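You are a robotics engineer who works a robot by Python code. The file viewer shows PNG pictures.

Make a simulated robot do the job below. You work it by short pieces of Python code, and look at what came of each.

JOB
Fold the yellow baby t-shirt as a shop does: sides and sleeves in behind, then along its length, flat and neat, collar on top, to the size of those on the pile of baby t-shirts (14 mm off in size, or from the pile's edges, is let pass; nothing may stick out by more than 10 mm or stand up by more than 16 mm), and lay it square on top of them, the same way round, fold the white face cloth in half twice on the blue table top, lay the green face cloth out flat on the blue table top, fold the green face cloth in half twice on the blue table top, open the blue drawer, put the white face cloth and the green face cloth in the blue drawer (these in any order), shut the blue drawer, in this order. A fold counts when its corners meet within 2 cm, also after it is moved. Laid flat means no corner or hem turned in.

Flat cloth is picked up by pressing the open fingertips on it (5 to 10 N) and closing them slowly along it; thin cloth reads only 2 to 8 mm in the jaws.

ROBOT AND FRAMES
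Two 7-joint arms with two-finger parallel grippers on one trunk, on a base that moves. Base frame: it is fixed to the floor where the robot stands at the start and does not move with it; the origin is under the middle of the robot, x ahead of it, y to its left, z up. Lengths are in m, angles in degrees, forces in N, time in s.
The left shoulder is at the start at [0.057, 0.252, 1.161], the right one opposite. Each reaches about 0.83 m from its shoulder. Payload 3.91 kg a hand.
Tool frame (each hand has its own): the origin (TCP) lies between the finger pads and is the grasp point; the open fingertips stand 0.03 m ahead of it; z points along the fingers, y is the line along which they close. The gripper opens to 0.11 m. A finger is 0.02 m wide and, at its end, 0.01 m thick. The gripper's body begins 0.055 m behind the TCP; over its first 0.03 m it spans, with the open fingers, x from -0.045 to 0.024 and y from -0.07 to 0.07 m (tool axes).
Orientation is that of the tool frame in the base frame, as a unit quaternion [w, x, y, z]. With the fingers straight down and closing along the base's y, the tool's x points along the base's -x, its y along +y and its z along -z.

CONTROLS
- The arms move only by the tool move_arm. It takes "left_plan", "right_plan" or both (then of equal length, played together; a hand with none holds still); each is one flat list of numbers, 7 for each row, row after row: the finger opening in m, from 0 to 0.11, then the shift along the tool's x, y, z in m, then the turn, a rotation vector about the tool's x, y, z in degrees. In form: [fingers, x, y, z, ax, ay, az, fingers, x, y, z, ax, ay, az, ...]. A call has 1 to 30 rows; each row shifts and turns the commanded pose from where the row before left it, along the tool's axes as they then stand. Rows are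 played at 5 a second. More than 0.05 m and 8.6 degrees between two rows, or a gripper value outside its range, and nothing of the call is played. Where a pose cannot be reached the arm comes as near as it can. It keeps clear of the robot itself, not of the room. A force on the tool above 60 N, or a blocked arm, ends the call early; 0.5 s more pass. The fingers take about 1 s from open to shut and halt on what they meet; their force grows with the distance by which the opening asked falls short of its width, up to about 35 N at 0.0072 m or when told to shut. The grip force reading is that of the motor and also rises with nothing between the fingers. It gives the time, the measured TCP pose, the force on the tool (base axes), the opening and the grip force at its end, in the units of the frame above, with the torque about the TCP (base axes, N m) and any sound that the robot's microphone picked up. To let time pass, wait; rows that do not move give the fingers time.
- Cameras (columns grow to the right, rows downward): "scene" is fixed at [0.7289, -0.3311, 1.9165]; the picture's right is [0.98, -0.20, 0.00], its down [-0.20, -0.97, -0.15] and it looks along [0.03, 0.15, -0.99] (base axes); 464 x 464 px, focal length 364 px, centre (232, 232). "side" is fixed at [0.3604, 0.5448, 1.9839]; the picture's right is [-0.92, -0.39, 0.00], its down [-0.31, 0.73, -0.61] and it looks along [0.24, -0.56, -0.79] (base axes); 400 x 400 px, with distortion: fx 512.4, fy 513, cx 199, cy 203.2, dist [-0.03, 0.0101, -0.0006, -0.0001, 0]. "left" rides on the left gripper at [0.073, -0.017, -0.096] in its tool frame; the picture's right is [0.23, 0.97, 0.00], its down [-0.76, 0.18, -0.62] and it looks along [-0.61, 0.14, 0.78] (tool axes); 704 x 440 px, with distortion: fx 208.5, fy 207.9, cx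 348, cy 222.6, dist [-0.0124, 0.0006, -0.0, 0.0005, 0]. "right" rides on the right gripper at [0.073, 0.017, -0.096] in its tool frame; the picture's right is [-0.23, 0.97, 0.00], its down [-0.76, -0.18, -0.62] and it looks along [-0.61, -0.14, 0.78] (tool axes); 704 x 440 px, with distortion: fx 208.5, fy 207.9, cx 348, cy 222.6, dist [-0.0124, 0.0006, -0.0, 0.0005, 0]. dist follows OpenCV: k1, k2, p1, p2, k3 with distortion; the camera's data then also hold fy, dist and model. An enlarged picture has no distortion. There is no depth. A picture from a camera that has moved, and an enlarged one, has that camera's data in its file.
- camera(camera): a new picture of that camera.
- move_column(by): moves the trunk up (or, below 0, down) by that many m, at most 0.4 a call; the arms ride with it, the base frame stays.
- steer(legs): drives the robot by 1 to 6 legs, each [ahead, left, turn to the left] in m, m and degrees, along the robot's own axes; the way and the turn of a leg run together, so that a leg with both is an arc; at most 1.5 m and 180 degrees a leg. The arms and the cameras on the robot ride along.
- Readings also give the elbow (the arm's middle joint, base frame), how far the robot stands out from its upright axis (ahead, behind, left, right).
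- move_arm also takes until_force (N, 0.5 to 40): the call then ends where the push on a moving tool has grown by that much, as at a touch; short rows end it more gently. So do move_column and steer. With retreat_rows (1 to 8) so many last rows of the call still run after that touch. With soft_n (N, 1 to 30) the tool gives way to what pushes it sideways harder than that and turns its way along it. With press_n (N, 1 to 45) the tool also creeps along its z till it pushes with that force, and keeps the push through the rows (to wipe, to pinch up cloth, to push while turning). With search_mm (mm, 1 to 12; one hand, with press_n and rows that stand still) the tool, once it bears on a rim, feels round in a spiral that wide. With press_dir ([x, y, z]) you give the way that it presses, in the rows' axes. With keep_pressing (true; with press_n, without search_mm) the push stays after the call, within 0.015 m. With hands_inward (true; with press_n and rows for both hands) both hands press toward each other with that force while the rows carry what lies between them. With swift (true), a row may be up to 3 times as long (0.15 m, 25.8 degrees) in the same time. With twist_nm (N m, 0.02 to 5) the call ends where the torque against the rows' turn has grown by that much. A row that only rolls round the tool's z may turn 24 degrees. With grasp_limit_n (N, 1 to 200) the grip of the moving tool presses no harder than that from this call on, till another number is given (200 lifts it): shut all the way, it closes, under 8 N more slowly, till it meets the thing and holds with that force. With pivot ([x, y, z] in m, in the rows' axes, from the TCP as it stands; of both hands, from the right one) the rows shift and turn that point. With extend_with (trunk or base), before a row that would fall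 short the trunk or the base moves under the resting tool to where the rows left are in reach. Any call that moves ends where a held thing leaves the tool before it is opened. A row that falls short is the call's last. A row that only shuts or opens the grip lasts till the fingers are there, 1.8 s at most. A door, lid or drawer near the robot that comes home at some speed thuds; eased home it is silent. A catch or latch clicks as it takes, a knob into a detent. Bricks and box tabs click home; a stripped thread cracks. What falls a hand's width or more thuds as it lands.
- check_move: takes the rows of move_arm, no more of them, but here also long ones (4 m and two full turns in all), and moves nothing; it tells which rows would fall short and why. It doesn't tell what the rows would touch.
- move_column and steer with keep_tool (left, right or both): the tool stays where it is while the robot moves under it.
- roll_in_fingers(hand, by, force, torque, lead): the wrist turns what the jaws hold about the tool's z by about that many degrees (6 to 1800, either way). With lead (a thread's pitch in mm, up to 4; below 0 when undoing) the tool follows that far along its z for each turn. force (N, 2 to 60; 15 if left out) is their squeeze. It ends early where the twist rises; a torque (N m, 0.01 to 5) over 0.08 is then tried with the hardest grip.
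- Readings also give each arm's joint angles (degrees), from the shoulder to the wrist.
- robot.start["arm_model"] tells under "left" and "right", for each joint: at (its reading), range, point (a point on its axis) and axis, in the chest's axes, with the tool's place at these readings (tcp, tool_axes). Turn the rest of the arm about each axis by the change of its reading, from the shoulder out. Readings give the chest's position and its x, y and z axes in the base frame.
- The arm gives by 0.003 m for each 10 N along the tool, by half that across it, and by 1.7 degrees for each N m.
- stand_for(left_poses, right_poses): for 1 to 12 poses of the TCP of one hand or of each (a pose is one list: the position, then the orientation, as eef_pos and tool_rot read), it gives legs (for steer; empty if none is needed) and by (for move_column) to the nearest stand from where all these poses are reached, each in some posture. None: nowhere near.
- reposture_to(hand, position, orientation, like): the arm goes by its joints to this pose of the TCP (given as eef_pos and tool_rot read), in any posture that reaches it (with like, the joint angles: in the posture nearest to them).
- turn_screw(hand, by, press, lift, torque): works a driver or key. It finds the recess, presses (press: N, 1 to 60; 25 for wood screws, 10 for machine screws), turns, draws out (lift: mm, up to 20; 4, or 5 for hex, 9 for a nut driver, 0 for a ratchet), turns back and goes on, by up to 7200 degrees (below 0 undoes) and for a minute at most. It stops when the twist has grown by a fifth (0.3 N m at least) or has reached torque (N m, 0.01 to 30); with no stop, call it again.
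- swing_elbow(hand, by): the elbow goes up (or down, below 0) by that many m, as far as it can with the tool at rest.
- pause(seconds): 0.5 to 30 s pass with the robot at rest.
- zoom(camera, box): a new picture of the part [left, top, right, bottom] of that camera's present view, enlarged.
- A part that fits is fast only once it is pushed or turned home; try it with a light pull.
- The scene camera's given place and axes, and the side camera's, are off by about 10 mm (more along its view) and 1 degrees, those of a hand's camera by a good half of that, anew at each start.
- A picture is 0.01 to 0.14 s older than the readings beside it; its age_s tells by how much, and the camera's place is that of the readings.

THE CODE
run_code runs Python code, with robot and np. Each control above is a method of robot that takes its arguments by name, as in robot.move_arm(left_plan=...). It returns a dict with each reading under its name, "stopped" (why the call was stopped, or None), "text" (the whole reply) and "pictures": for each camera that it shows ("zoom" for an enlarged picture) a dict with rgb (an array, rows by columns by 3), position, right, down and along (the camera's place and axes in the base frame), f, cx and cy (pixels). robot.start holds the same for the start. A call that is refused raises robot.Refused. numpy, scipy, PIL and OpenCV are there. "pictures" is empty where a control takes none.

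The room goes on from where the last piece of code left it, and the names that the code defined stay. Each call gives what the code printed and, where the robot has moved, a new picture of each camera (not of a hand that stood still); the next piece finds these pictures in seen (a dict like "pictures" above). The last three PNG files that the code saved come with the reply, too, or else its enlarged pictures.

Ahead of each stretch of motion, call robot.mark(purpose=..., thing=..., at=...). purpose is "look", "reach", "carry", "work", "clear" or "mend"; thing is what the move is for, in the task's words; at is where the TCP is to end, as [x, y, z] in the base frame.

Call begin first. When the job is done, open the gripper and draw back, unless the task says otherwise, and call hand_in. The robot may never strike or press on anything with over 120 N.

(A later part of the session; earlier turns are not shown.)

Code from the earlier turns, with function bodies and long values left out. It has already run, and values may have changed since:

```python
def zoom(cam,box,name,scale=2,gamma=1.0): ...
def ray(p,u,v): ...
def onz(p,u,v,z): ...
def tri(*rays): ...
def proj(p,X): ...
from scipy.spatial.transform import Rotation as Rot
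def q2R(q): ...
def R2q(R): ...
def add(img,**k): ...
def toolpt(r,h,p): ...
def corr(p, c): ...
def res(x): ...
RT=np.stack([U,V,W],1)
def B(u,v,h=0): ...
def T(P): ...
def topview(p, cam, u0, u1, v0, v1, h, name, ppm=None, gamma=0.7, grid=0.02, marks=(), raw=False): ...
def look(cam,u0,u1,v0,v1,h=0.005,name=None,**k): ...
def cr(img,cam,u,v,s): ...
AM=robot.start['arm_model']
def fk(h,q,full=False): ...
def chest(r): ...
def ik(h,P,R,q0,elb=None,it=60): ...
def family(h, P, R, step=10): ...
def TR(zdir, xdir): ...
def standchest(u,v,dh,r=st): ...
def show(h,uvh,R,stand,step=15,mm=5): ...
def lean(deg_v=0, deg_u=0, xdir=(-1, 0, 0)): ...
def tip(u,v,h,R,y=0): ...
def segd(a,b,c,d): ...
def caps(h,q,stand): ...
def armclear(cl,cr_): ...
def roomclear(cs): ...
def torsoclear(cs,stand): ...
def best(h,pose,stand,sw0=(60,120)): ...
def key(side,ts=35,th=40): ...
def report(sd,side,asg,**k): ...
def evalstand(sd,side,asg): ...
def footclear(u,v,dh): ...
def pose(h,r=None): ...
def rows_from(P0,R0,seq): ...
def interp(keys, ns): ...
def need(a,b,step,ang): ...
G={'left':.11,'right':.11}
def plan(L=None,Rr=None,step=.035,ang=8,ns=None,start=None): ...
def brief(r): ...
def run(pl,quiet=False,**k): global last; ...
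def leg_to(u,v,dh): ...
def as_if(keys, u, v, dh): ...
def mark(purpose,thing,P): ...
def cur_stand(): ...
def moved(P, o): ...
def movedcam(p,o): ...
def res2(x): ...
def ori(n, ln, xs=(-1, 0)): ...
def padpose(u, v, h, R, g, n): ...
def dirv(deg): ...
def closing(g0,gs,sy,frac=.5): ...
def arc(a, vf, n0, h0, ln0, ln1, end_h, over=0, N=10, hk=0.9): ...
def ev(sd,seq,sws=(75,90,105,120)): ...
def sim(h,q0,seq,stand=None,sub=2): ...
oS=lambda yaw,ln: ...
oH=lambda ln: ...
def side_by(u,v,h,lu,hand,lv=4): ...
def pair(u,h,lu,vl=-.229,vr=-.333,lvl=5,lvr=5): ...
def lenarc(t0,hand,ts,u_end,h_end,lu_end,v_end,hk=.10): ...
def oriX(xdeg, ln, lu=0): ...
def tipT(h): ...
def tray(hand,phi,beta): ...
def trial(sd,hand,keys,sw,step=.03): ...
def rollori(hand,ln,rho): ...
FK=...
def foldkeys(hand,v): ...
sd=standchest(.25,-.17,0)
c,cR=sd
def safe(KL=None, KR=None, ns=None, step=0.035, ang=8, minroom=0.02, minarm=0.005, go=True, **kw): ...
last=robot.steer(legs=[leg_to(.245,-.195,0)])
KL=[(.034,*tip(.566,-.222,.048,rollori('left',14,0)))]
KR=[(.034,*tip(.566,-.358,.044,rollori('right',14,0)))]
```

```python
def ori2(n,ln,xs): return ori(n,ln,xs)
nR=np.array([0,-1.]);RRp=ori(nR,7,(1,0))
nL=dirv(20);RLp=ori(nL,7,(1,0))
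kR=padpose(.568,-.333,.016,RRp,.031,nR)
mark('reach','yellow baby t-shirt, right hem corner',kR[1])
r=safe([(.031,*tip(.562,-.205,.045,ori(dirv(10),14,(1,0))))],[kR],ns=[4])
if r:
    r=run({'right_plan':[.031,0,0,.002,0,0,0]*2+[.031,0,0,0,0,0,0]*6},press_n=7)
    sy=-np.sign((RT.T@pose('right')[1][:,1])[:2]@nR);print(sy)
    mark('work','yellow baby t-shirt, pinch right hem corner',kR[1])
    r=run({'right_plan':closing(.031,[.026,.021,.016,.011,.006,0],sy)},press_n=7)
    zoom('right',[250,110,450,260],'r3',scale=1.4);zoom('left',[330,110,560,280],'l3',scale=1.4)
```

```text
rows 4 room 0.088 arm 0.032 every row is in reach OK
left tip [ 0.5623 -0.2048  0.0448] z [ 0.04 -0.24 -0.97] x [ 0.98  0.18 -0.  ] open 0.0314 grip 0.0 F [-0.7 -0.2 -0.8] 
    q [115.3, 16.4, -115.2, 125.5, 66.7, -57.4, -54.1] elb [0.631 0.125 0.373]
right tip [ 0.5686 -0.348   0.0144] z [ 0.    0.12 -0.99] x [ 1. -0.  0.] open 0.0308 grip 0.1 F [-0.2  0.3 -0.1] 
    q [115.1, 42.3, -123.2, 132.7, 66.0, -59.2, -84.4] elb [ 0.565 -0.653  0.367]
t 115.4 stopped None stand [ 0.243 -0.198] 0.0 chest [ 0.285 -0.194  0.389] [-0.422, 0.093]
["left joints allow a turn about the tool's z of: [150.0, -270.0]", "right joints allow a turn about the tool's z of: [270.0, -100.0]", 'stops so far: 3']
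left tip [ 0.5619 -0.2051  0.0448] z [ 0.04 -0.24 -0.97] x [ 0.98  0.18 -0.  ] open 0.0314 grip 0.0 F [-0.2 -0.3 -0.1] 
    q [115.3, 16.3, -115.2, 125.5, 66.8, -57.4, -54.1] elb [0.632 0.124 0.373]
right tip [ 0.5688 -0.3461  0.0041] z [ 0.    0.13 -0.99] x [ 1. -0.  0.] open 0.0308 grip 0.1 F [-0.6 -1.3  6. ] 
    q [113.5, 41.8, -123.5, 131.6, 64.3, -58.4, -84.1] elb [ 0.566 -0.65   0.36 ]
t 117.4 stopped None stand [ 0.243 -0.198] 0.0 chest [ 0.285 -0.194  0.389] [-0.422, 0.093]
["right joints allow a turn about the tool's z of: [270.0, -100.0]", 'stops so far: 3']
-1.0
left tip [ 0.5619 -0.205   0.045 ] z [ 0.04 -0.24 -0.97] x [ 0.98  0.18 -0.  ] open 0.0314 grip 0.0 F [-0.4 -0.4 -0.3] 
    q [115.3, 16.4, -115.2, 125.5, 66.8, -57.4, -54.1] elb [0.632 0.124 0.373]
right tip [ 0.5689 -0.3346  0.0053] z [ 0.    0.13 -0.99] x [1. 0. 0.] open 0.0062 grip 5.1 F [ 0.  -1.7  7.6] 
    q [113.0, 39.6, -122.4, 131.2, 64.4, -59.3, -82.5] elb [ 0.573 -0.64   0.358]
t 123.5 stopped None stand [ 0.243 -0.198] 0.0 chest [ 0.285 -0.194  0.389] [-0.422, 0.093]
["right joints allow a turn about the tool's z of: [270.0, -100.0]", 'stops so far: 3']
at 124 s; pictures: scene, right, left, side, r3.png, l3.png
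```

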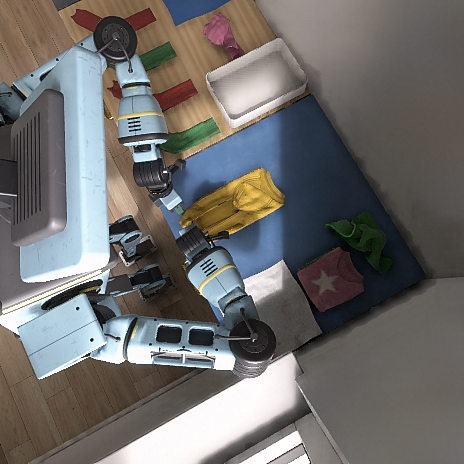

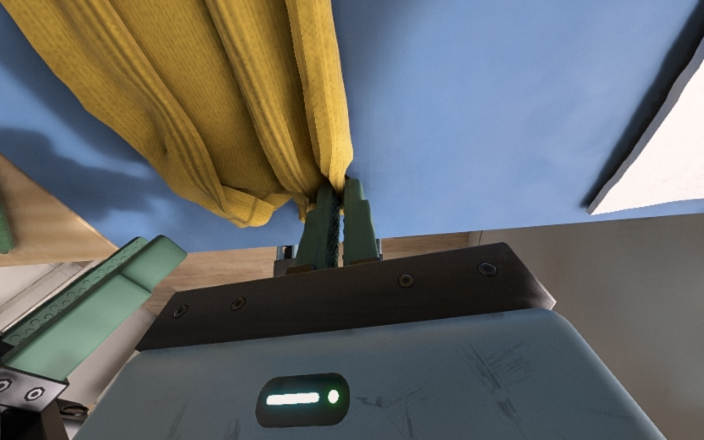

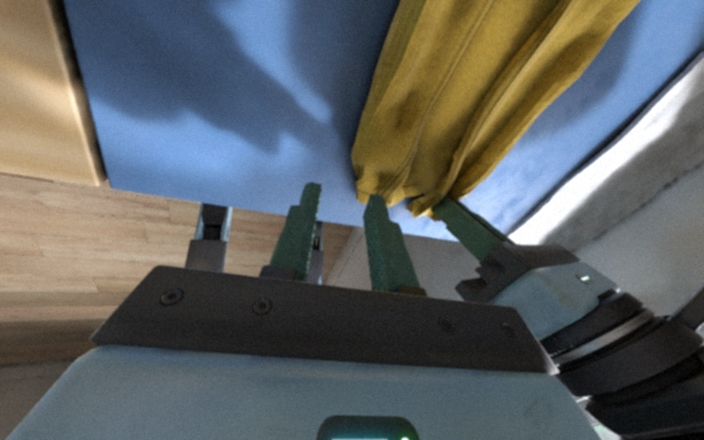

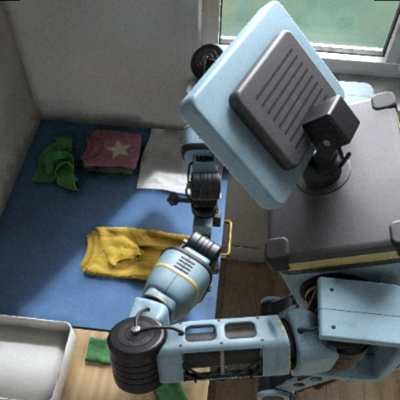

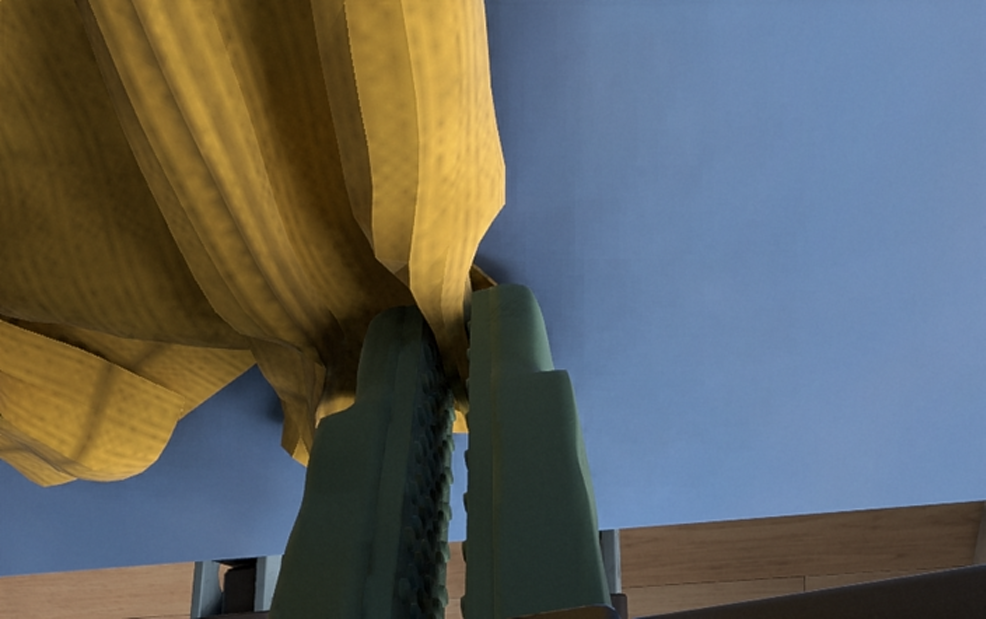

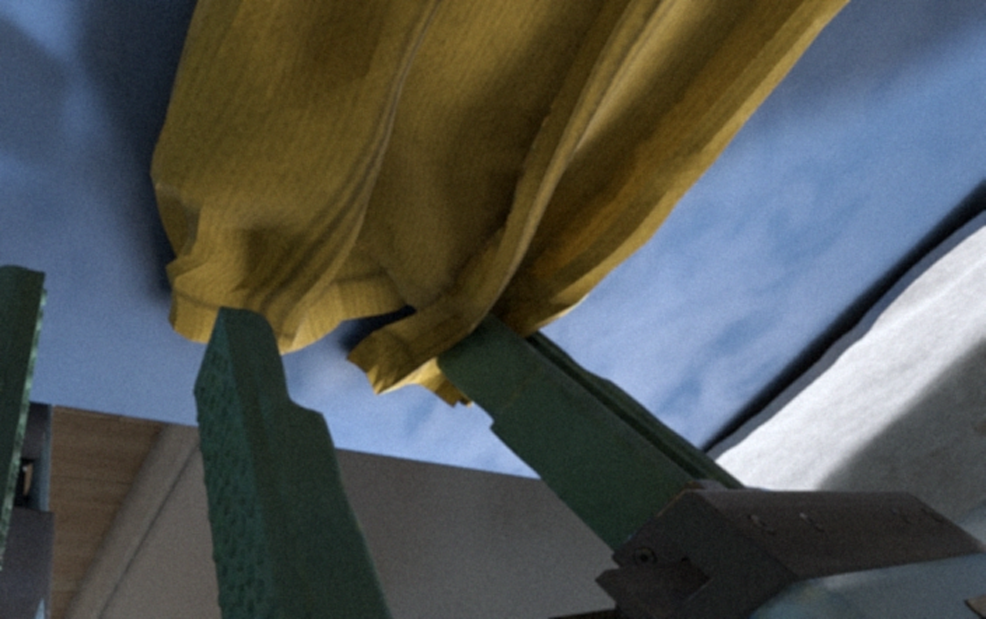

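```python
aL=np.array((.565,-.227))-.025*nL
kL=padpose(*aL,.021,RLp,.032,nL)
mark('reach','yellow baby t-shirt, left hem corner',kL[1])
r=safe([padpose(aL[0],aL[1]+.004,.036,RLp,.032,nL),kL],[(0,*tip(.569,-.336,.010,rollori('right',20,0))),(0,*tip(.569,-.336,.011,rollori('right',25,0)))],ns=[4,2])
if r:
    r=run({'left_plan':[.032,0,0,.002,0,0,0]*2+[.032,0,0,0,0,0,0]*6},press_n=7)
    sy=-np.sign((RT.T@pose('left')[1][:,1])[:2]@nL);print(sy)
    zoom('left',[250,110,450,260],'l4',scale=1.4)
    mark('work','yellow baby t-shirt, pinch left hem corner',kL[1])
    r=run({'left_plan':closing(.032,[.027,.022,.017,.012,.007,0],sy)},press_n=7)
    zoom('left',[250,110,450,260],'l3',scale=1.4);zoom('right',[160,110,400,280],'r3',scale=1.4)
```

```text
rows 6 room 0.075 arm 0.006 every row is in reach OK
left tip [ 0.5683 -0.2359  0.0191] z [ 0.04 -0.11 -0.99] x [ 0.94  0.35 -0.  ] open 0.0314 grip 0.0 F [-0.5 -0.2  0.1] 
    q [112.1, 5.9, -114.3, 114.4, 72.2, -63.7, -46.2] elb [0.637 0.064 0.355]
right tip [ 0.5689 -0.3366  0.0091] z [-0.    0.42 -0.91] x [ 1.  0. -0.] open 0.0034 grip 35.3 F [ 0.3 -0.3  0. ] 
    q [110.3, 53.3, -123.0, 131.6, 65.9, -41.0, -97.3] elb [ 0.519 -0.699  0.349]
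t 125.1 stopped None stand [ 0.243 -0.198] 0.0 chest [ 0.285 -0.195  0.389] [-0.422, 0.093]
["left joints allow a turn about the tool's z of: [130.0, -250.0]", "right joints allow a turn about the tool's z of: [280.0, -90.0]", 'stops so far: 3']
left tip [ 0.5687 -0.2368  0.0056] z [ 0.04 -0.11 -0.99] x [ 0.94  0.34 -0.  ] open 0.0314 grip 0.0 F [-0.3  0.7  5.5] 
    q [110.6, 5.3, -115.3, 112.9, 70.9, -63.2, -46.5] elb [0.637 0.061 0.345]
right tip [ 0.5686 -0.3362  0.009 ] z [-0.    0.42 -0.91] x [ 1.  0. -0.] open 0.0034 grip 35.2 F [ 0.4 -0.2  0. ] 
    q [110.3, 53.2, -123.0, 131.5, 65.8, -41.0, -97.2] elb [ 0.519 -0.699  0.348]
t 126.9 stopped None stand [ 0.243 -0.198] 0.0 chest [ 0.285 -0.194  0.389] [-0.422, 0.093]
["left joints allow a turn about the tool's z of: [130.0, -260.0]", 'stops so far: 3']
1.0
left tip [ 0.5731 -0.2498  0.0067] z [ 0.05 -0.12 -0.99] x [0.94 0.34 0.  ] open 0.0034 grip 35.8 F [ 0.4 -0.2  8.1] 
    q [110.2, 3.8, -114.6, 110.8, 71.2, -63.1, -47.2] elb [0.636 0.052 0.344]
right tip [ 0.5687 -0.3363  0.0093] z [-0.    0.42 -0.91] x [ 1.  0. -0.] open 0.0034 grip 34.8 F [0.3 0.  0. ] 
    q [110.3, 53.2, -123.0, 131.6, 65.8, -41.0, -97.2] elb [ 0.519 -0.699  0.349]
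t 131.3 stopped None stand [ 0.243 -0.198] 0.0 chest [ 0.285 -0.194  0.389] [-0.422, 0.093]
["left joints allow a turn about the tool's z of: [130.0, -260.0]", 'stops so far: 3']
at 131 s; pictures: scene, right, left, side, l4.png, l3.png, r3.png
```

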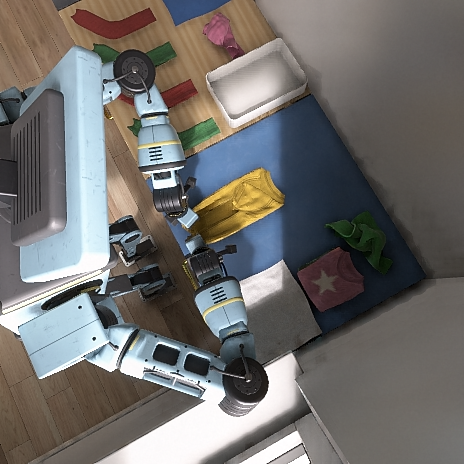

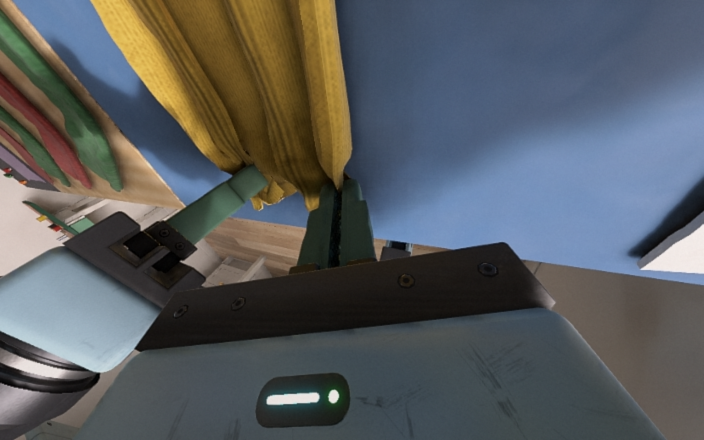

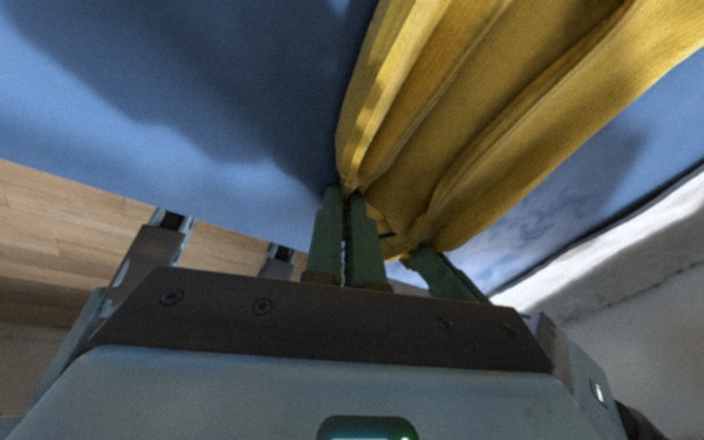

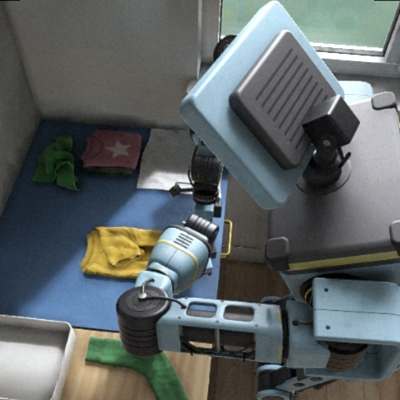

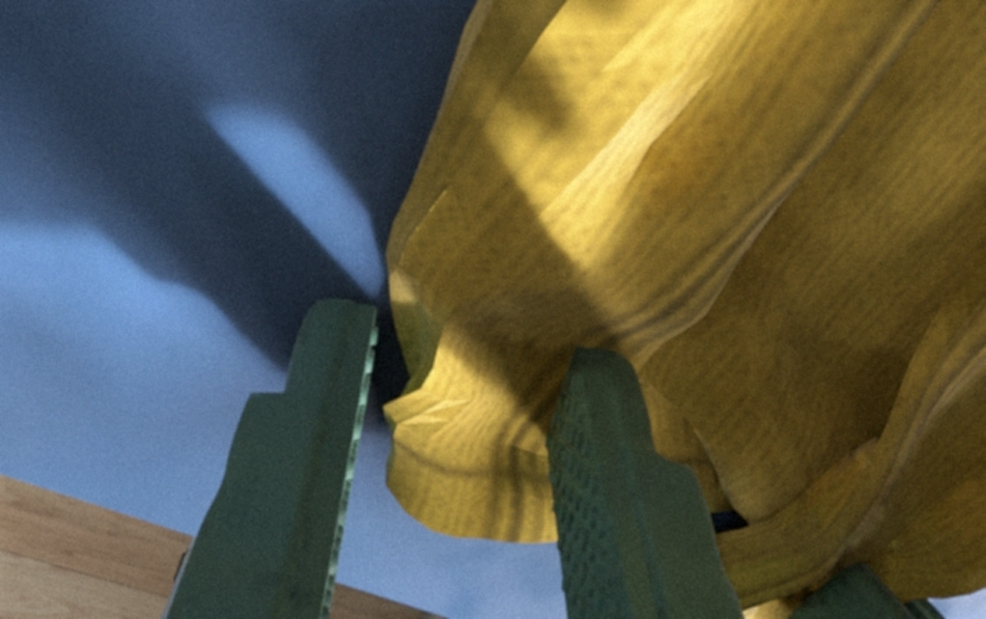

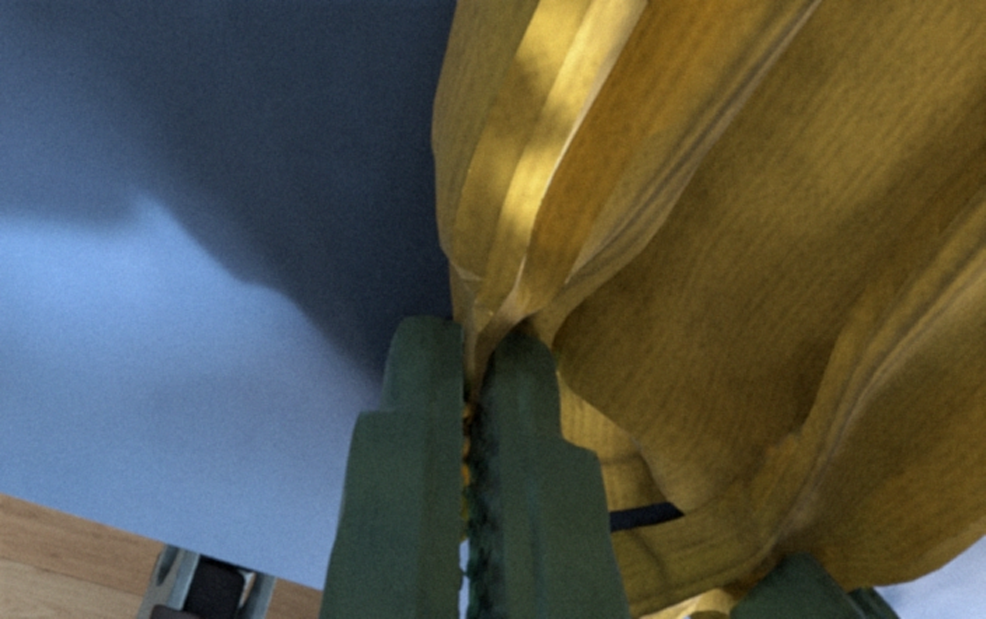

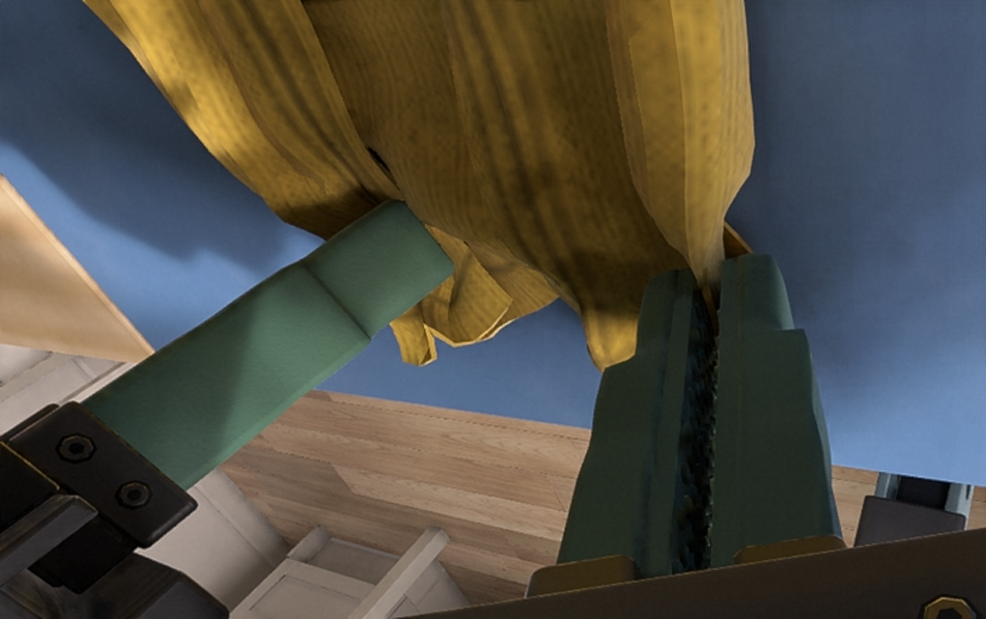

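```python
mark('work','yellow baby t-shirt, fold along its length',B(.842,-.225,.06))
KL=[(0,*tip(.570,-.238,.026,rollori('left',22,5))),(0,*tip(.574,-.224,.052,rollori('left',35,28)))]
KR=[(0,*tip(.569,-.336,.022,rollori('right',28,5))),(0,*tip(.574,-.337,.048,rollori('right',35,28)))]
r=safe(KL,KR,ns=[4,5],minarm=0)
zoom('left',[250,60,600,290],'l3',scale=1.4);zoom('right',[120,60,450,290],'r3',scale=1.4);look('scene',.50,.92,-.52,-.04,name='shirt');
```

```text
rows 9 room 0.071 arm 0.008 every row is in reach OK
left tip [ 0.5747 -0.2236  0.0501] z [-0.   -0.57 -0.82] x [ 0.88  0.39 -0.28] open 0.0034 grip 35.6 F [-0.2 -0.9 -0.8] 
    q [103.7, 30.0, -109.1, 125.6, 59.5, -41.9, -47.1] elb [0.6   0.198 0.315]
right tip [ 0.5735 -0.3368  0.0477] z [-0.    0.57 -0.82] x [ 0.88 -0.38 -0.27] open 0.0034 grip 34.9 F [-0.   0.3 -0.4] 
    q [109.6, 62.2, -118.1, 132.8, 79.4, -35.2, -85.6] elb [ 0.478 -0.729  0.351]
t 133.5 stopped None stand [ 0.243 -0.198] 0.0 chest [ 0.285 -0.194  0.389] [-0.422, 0.093]
["left joints allow a turn about the tool's z of: [220.0, -280.0]", "right joints allow a turn about the tool's z of: [260.0, -90.0]", 'stops so far: 3']
at 134 s; pictures: scene, right, left, side, l3.png, r3.png, shirt.png
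```

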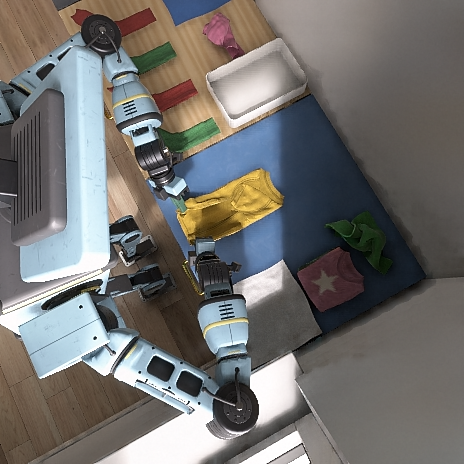

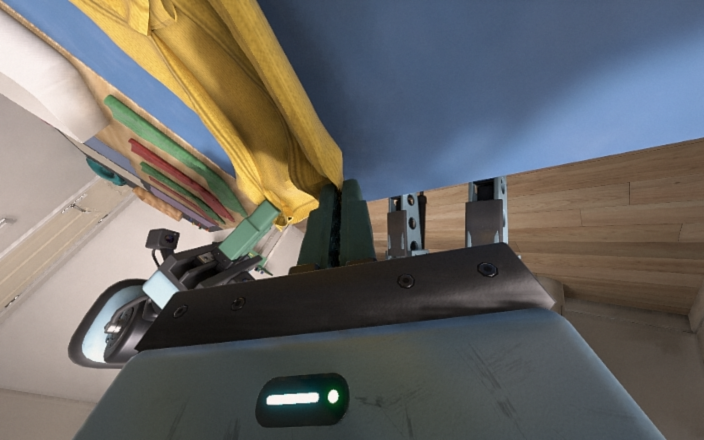

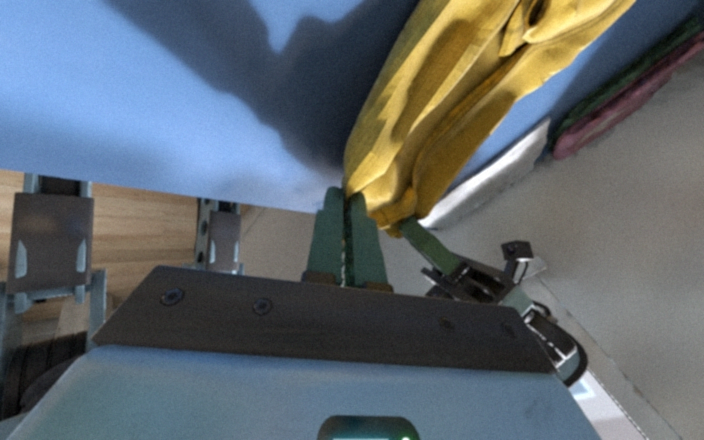

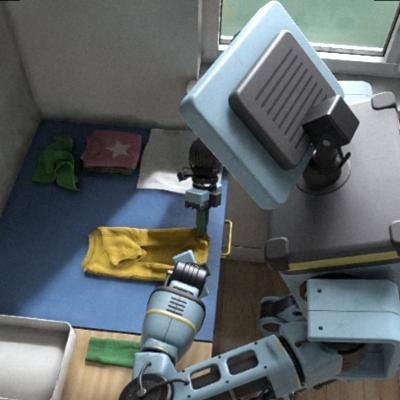

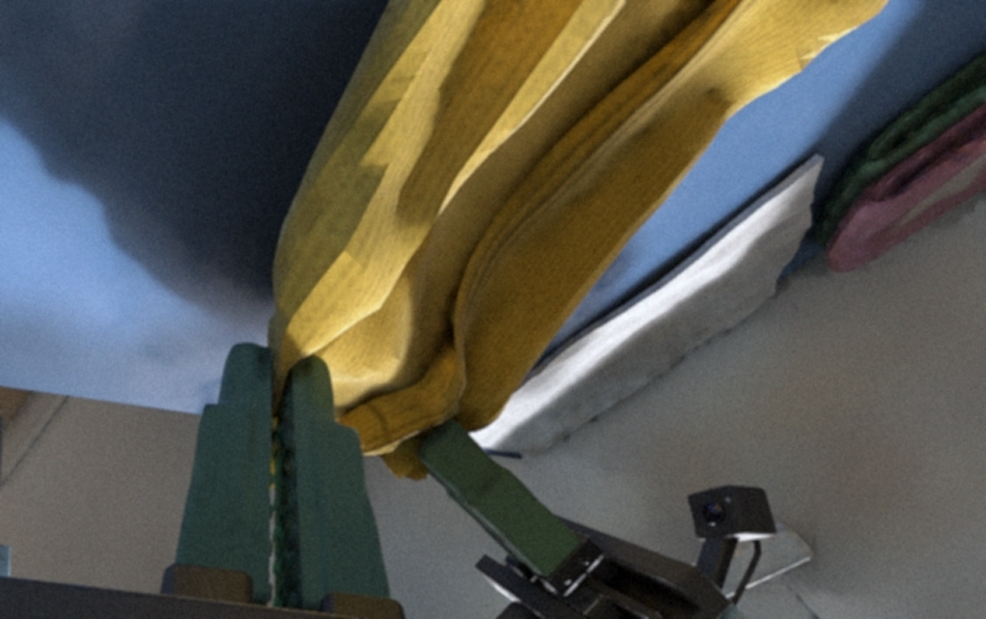

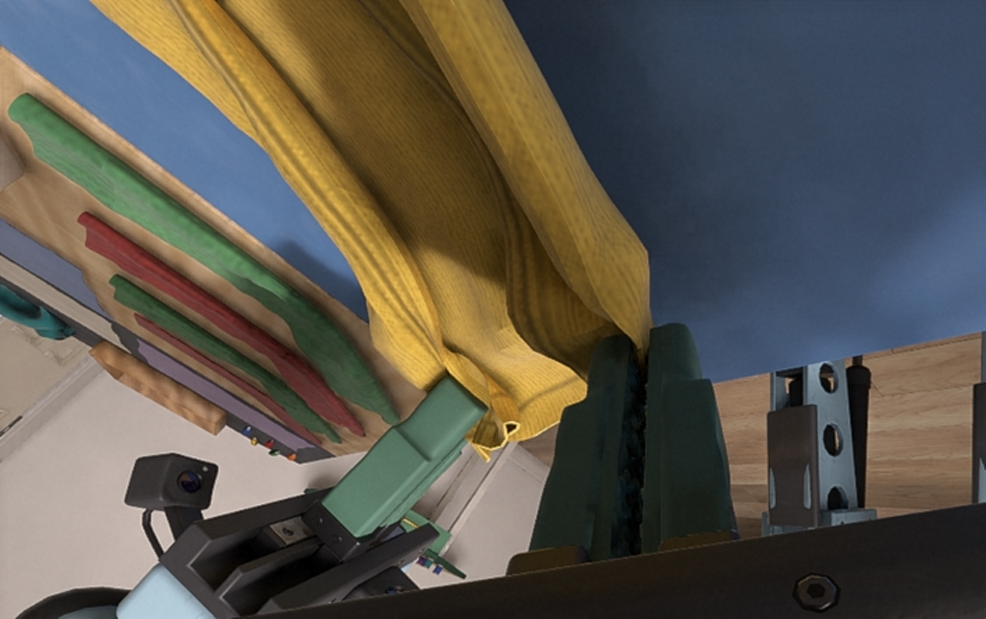

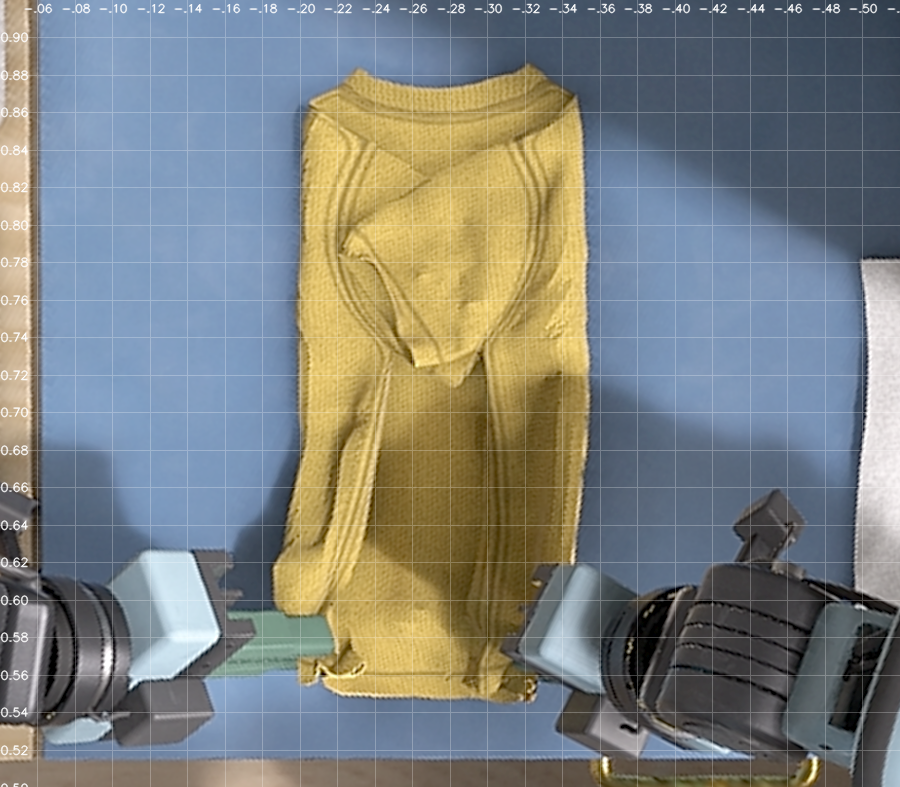

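```python
FK=[(.605,.095,43,58),(.66,.122,48,90),(.74,.118,48,118),(.798,.083,50,152),(.826,.046,52,180)]
dv=[.001,.002,.003,.004,.004]
KL=[(0,*tip(u,-.223+d,h+.004,rollori('left',ln,ro))) for (u,h,ln,ro),d in zip(FK,dv)]
KR=[(0,*tip(u,-.337+d,h,rollori('right',ln,ro))) for (u,h,ln,ro),d in zip(FK,dv)]
r=safe(KL,KR,ns=[5,5,5,5,5])
zoom('left',[200,20,600,290],'l3',scale=1.4);zoom('right',[120,20,520,290],'r3',scale=1.4);look('scene',.66,.94,-.42,-.14,h=.015,name='shirt',grid=.01);
```

```text
rows 25 room 0.061 arm 0.095 every row is in reach OK
left tip [ 0.8257 -0.2198  0.0497] z [ 0.   -0.79 -0.62] x [-1. -0. -0.] open 0.0031 grip 35.2 F [-0.9 -1.1 -1.1] 
    q [93.4, 21.9, -89.1, 67.7, 122.9, -44.4, 21.7] elb [0.604 0.153 0.266]
right tip [ 0.8258 -0.334   0.0458] z [ 0.01  0.79 -0.61] x [-1.    0.   -0.01] open 0.0031 grip 35.4 F [-0.3 -0.1 -0.1] 
    q [96.5, 38.8, -95.4, 68.6, 139.8, -52.7, 1.8] elb [ 0.565 -0.632  0.292]
t 139.0 stopped None stand [ 0.243 -0.198] 0.0 chest [ 0.285 -0.195  0.388] [-0.422, 0.093]
["left joints allow a turn about the tool's z of: [200.0, -170.0]", "right joints allow a turn about the tool's z of: [180.0, -180.0]", 'stops so far: 3']
at 139 s; pictures: scene, right, left, side, l3.png, r3.png, shirt.png
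```

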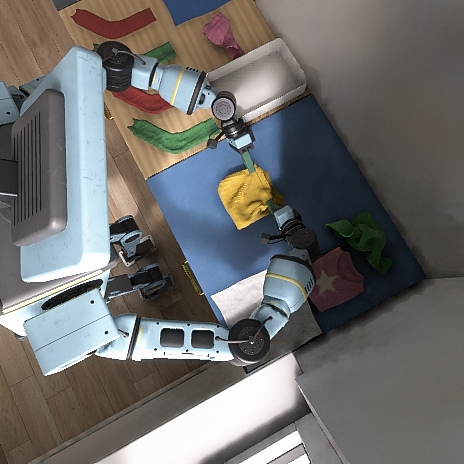

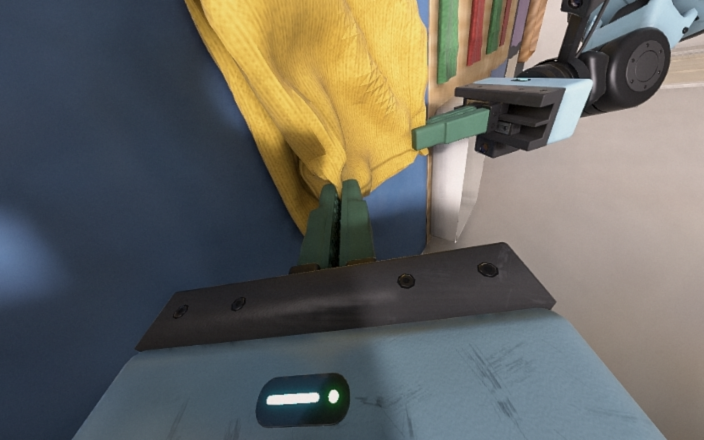

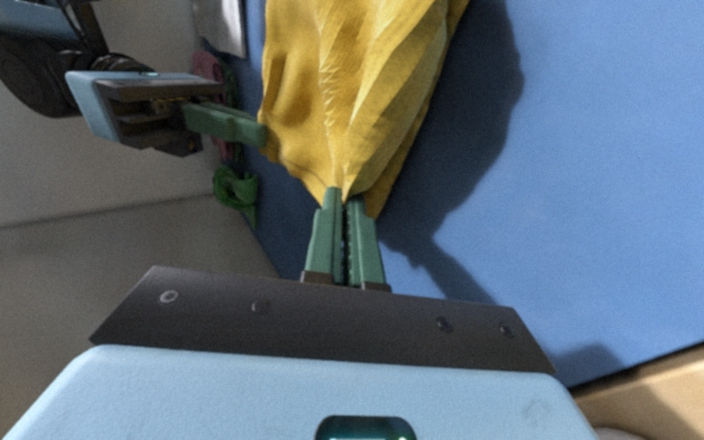

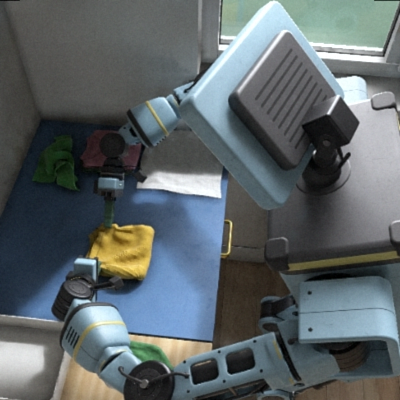

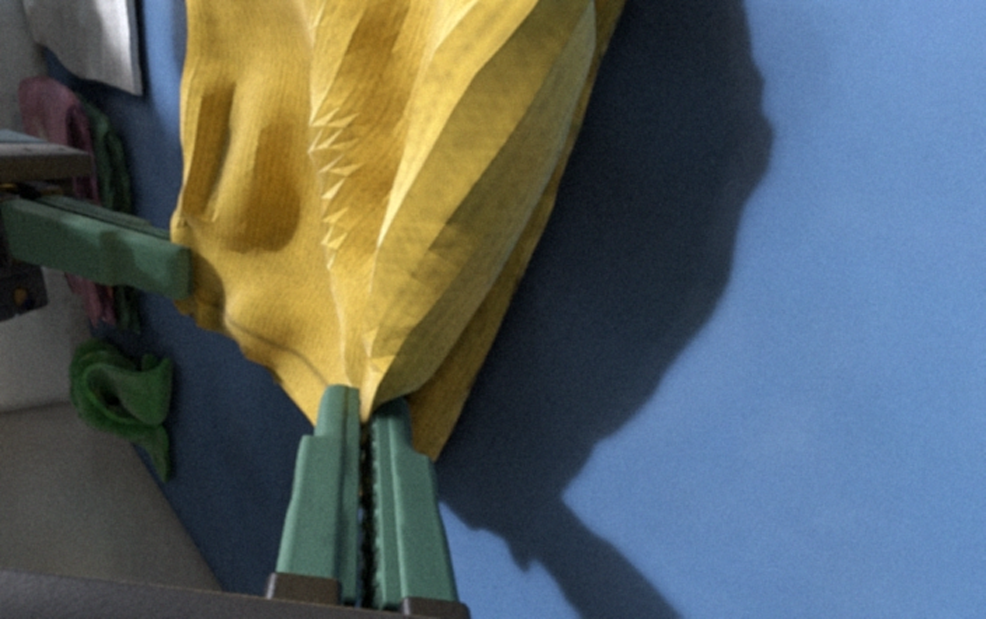

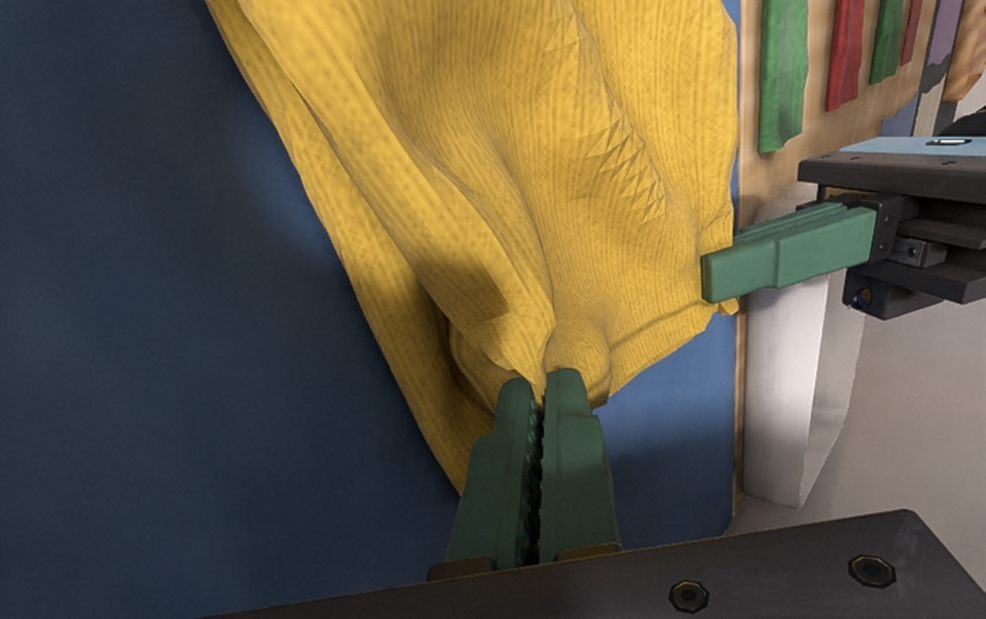

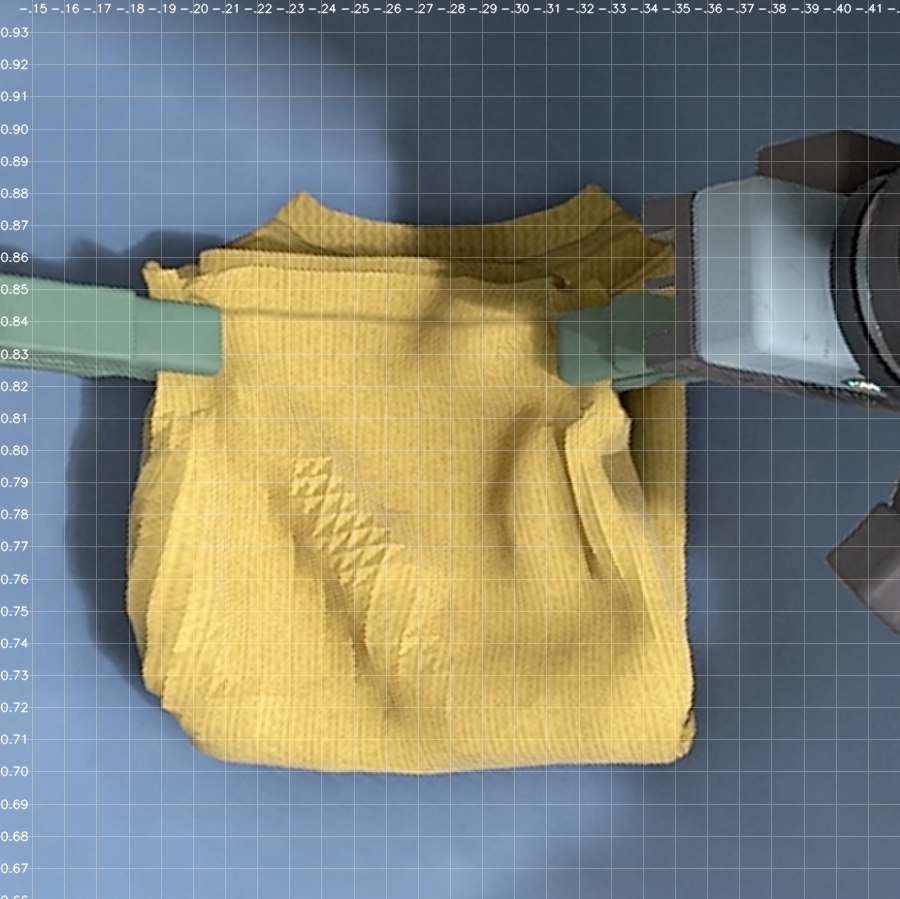

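```python
zoom('side',[70,205,170,295],'d3',scale=2.3)
KL=[(0,*tip(.835,-.227,.045,rollori('left',54,180))),(0,*tip(.840,-.232,.036,rollori('left',55,180)))]
KR=[(0,*tip(.834,-.339,.040,rollori('right',54,180))),(0,*tip(.838,-.342,.031,rollori('right',55,180)))]
r=safe(KL,KR,ns=[2,2])
zoom('side',[70,205,170,295],'d4',scale=2.3);look('scene',.66,.94,-.42,-.14,h=.02,name='shirt',grid=.01);
```

```text
rows 4 room 0.055 arm 0.097 every row is in reach OK
left tip [ 0.8396 -0.2319  0.0363] z [-0.01 -0.82 -0.58] x [-1.    0.    0.01] open 0.0031 grip 34.9 F [-0.7 -0.8 -0.6] 
    q [90.0, 17.1, -84.9, 58.0, 126.1, -47.8, 14.0] elb [0.603 0.126 0.247]
right tip [ 0.8381 -0.3415  0.0305] z [-0.    0.82 -0.58] x [-1.    0.    0.01] open 0.0031 grip 34.9 F [ 0.1 -0.1  0.4] 
    q [91.5, 35.6, -89.2, 59.4, 140.3, -58.5, -2.9] elb [ 0.567 -0.617  0.268]
t 140.5 stopped None stand [ 0.243 -0.198] 0.0 chest [ 0.285 -0.194  0.388] [-0.422, 0.093]
["left joints allow a turn about the tool's z of: [190.0, -170.0]", "right joints allow a turn about the tool's z of: [180.0, -180.0]", 'stops so far: 3']
at 140 s; pictures: scene, right, left, side, d3.png, d4.png, shirt.png
```

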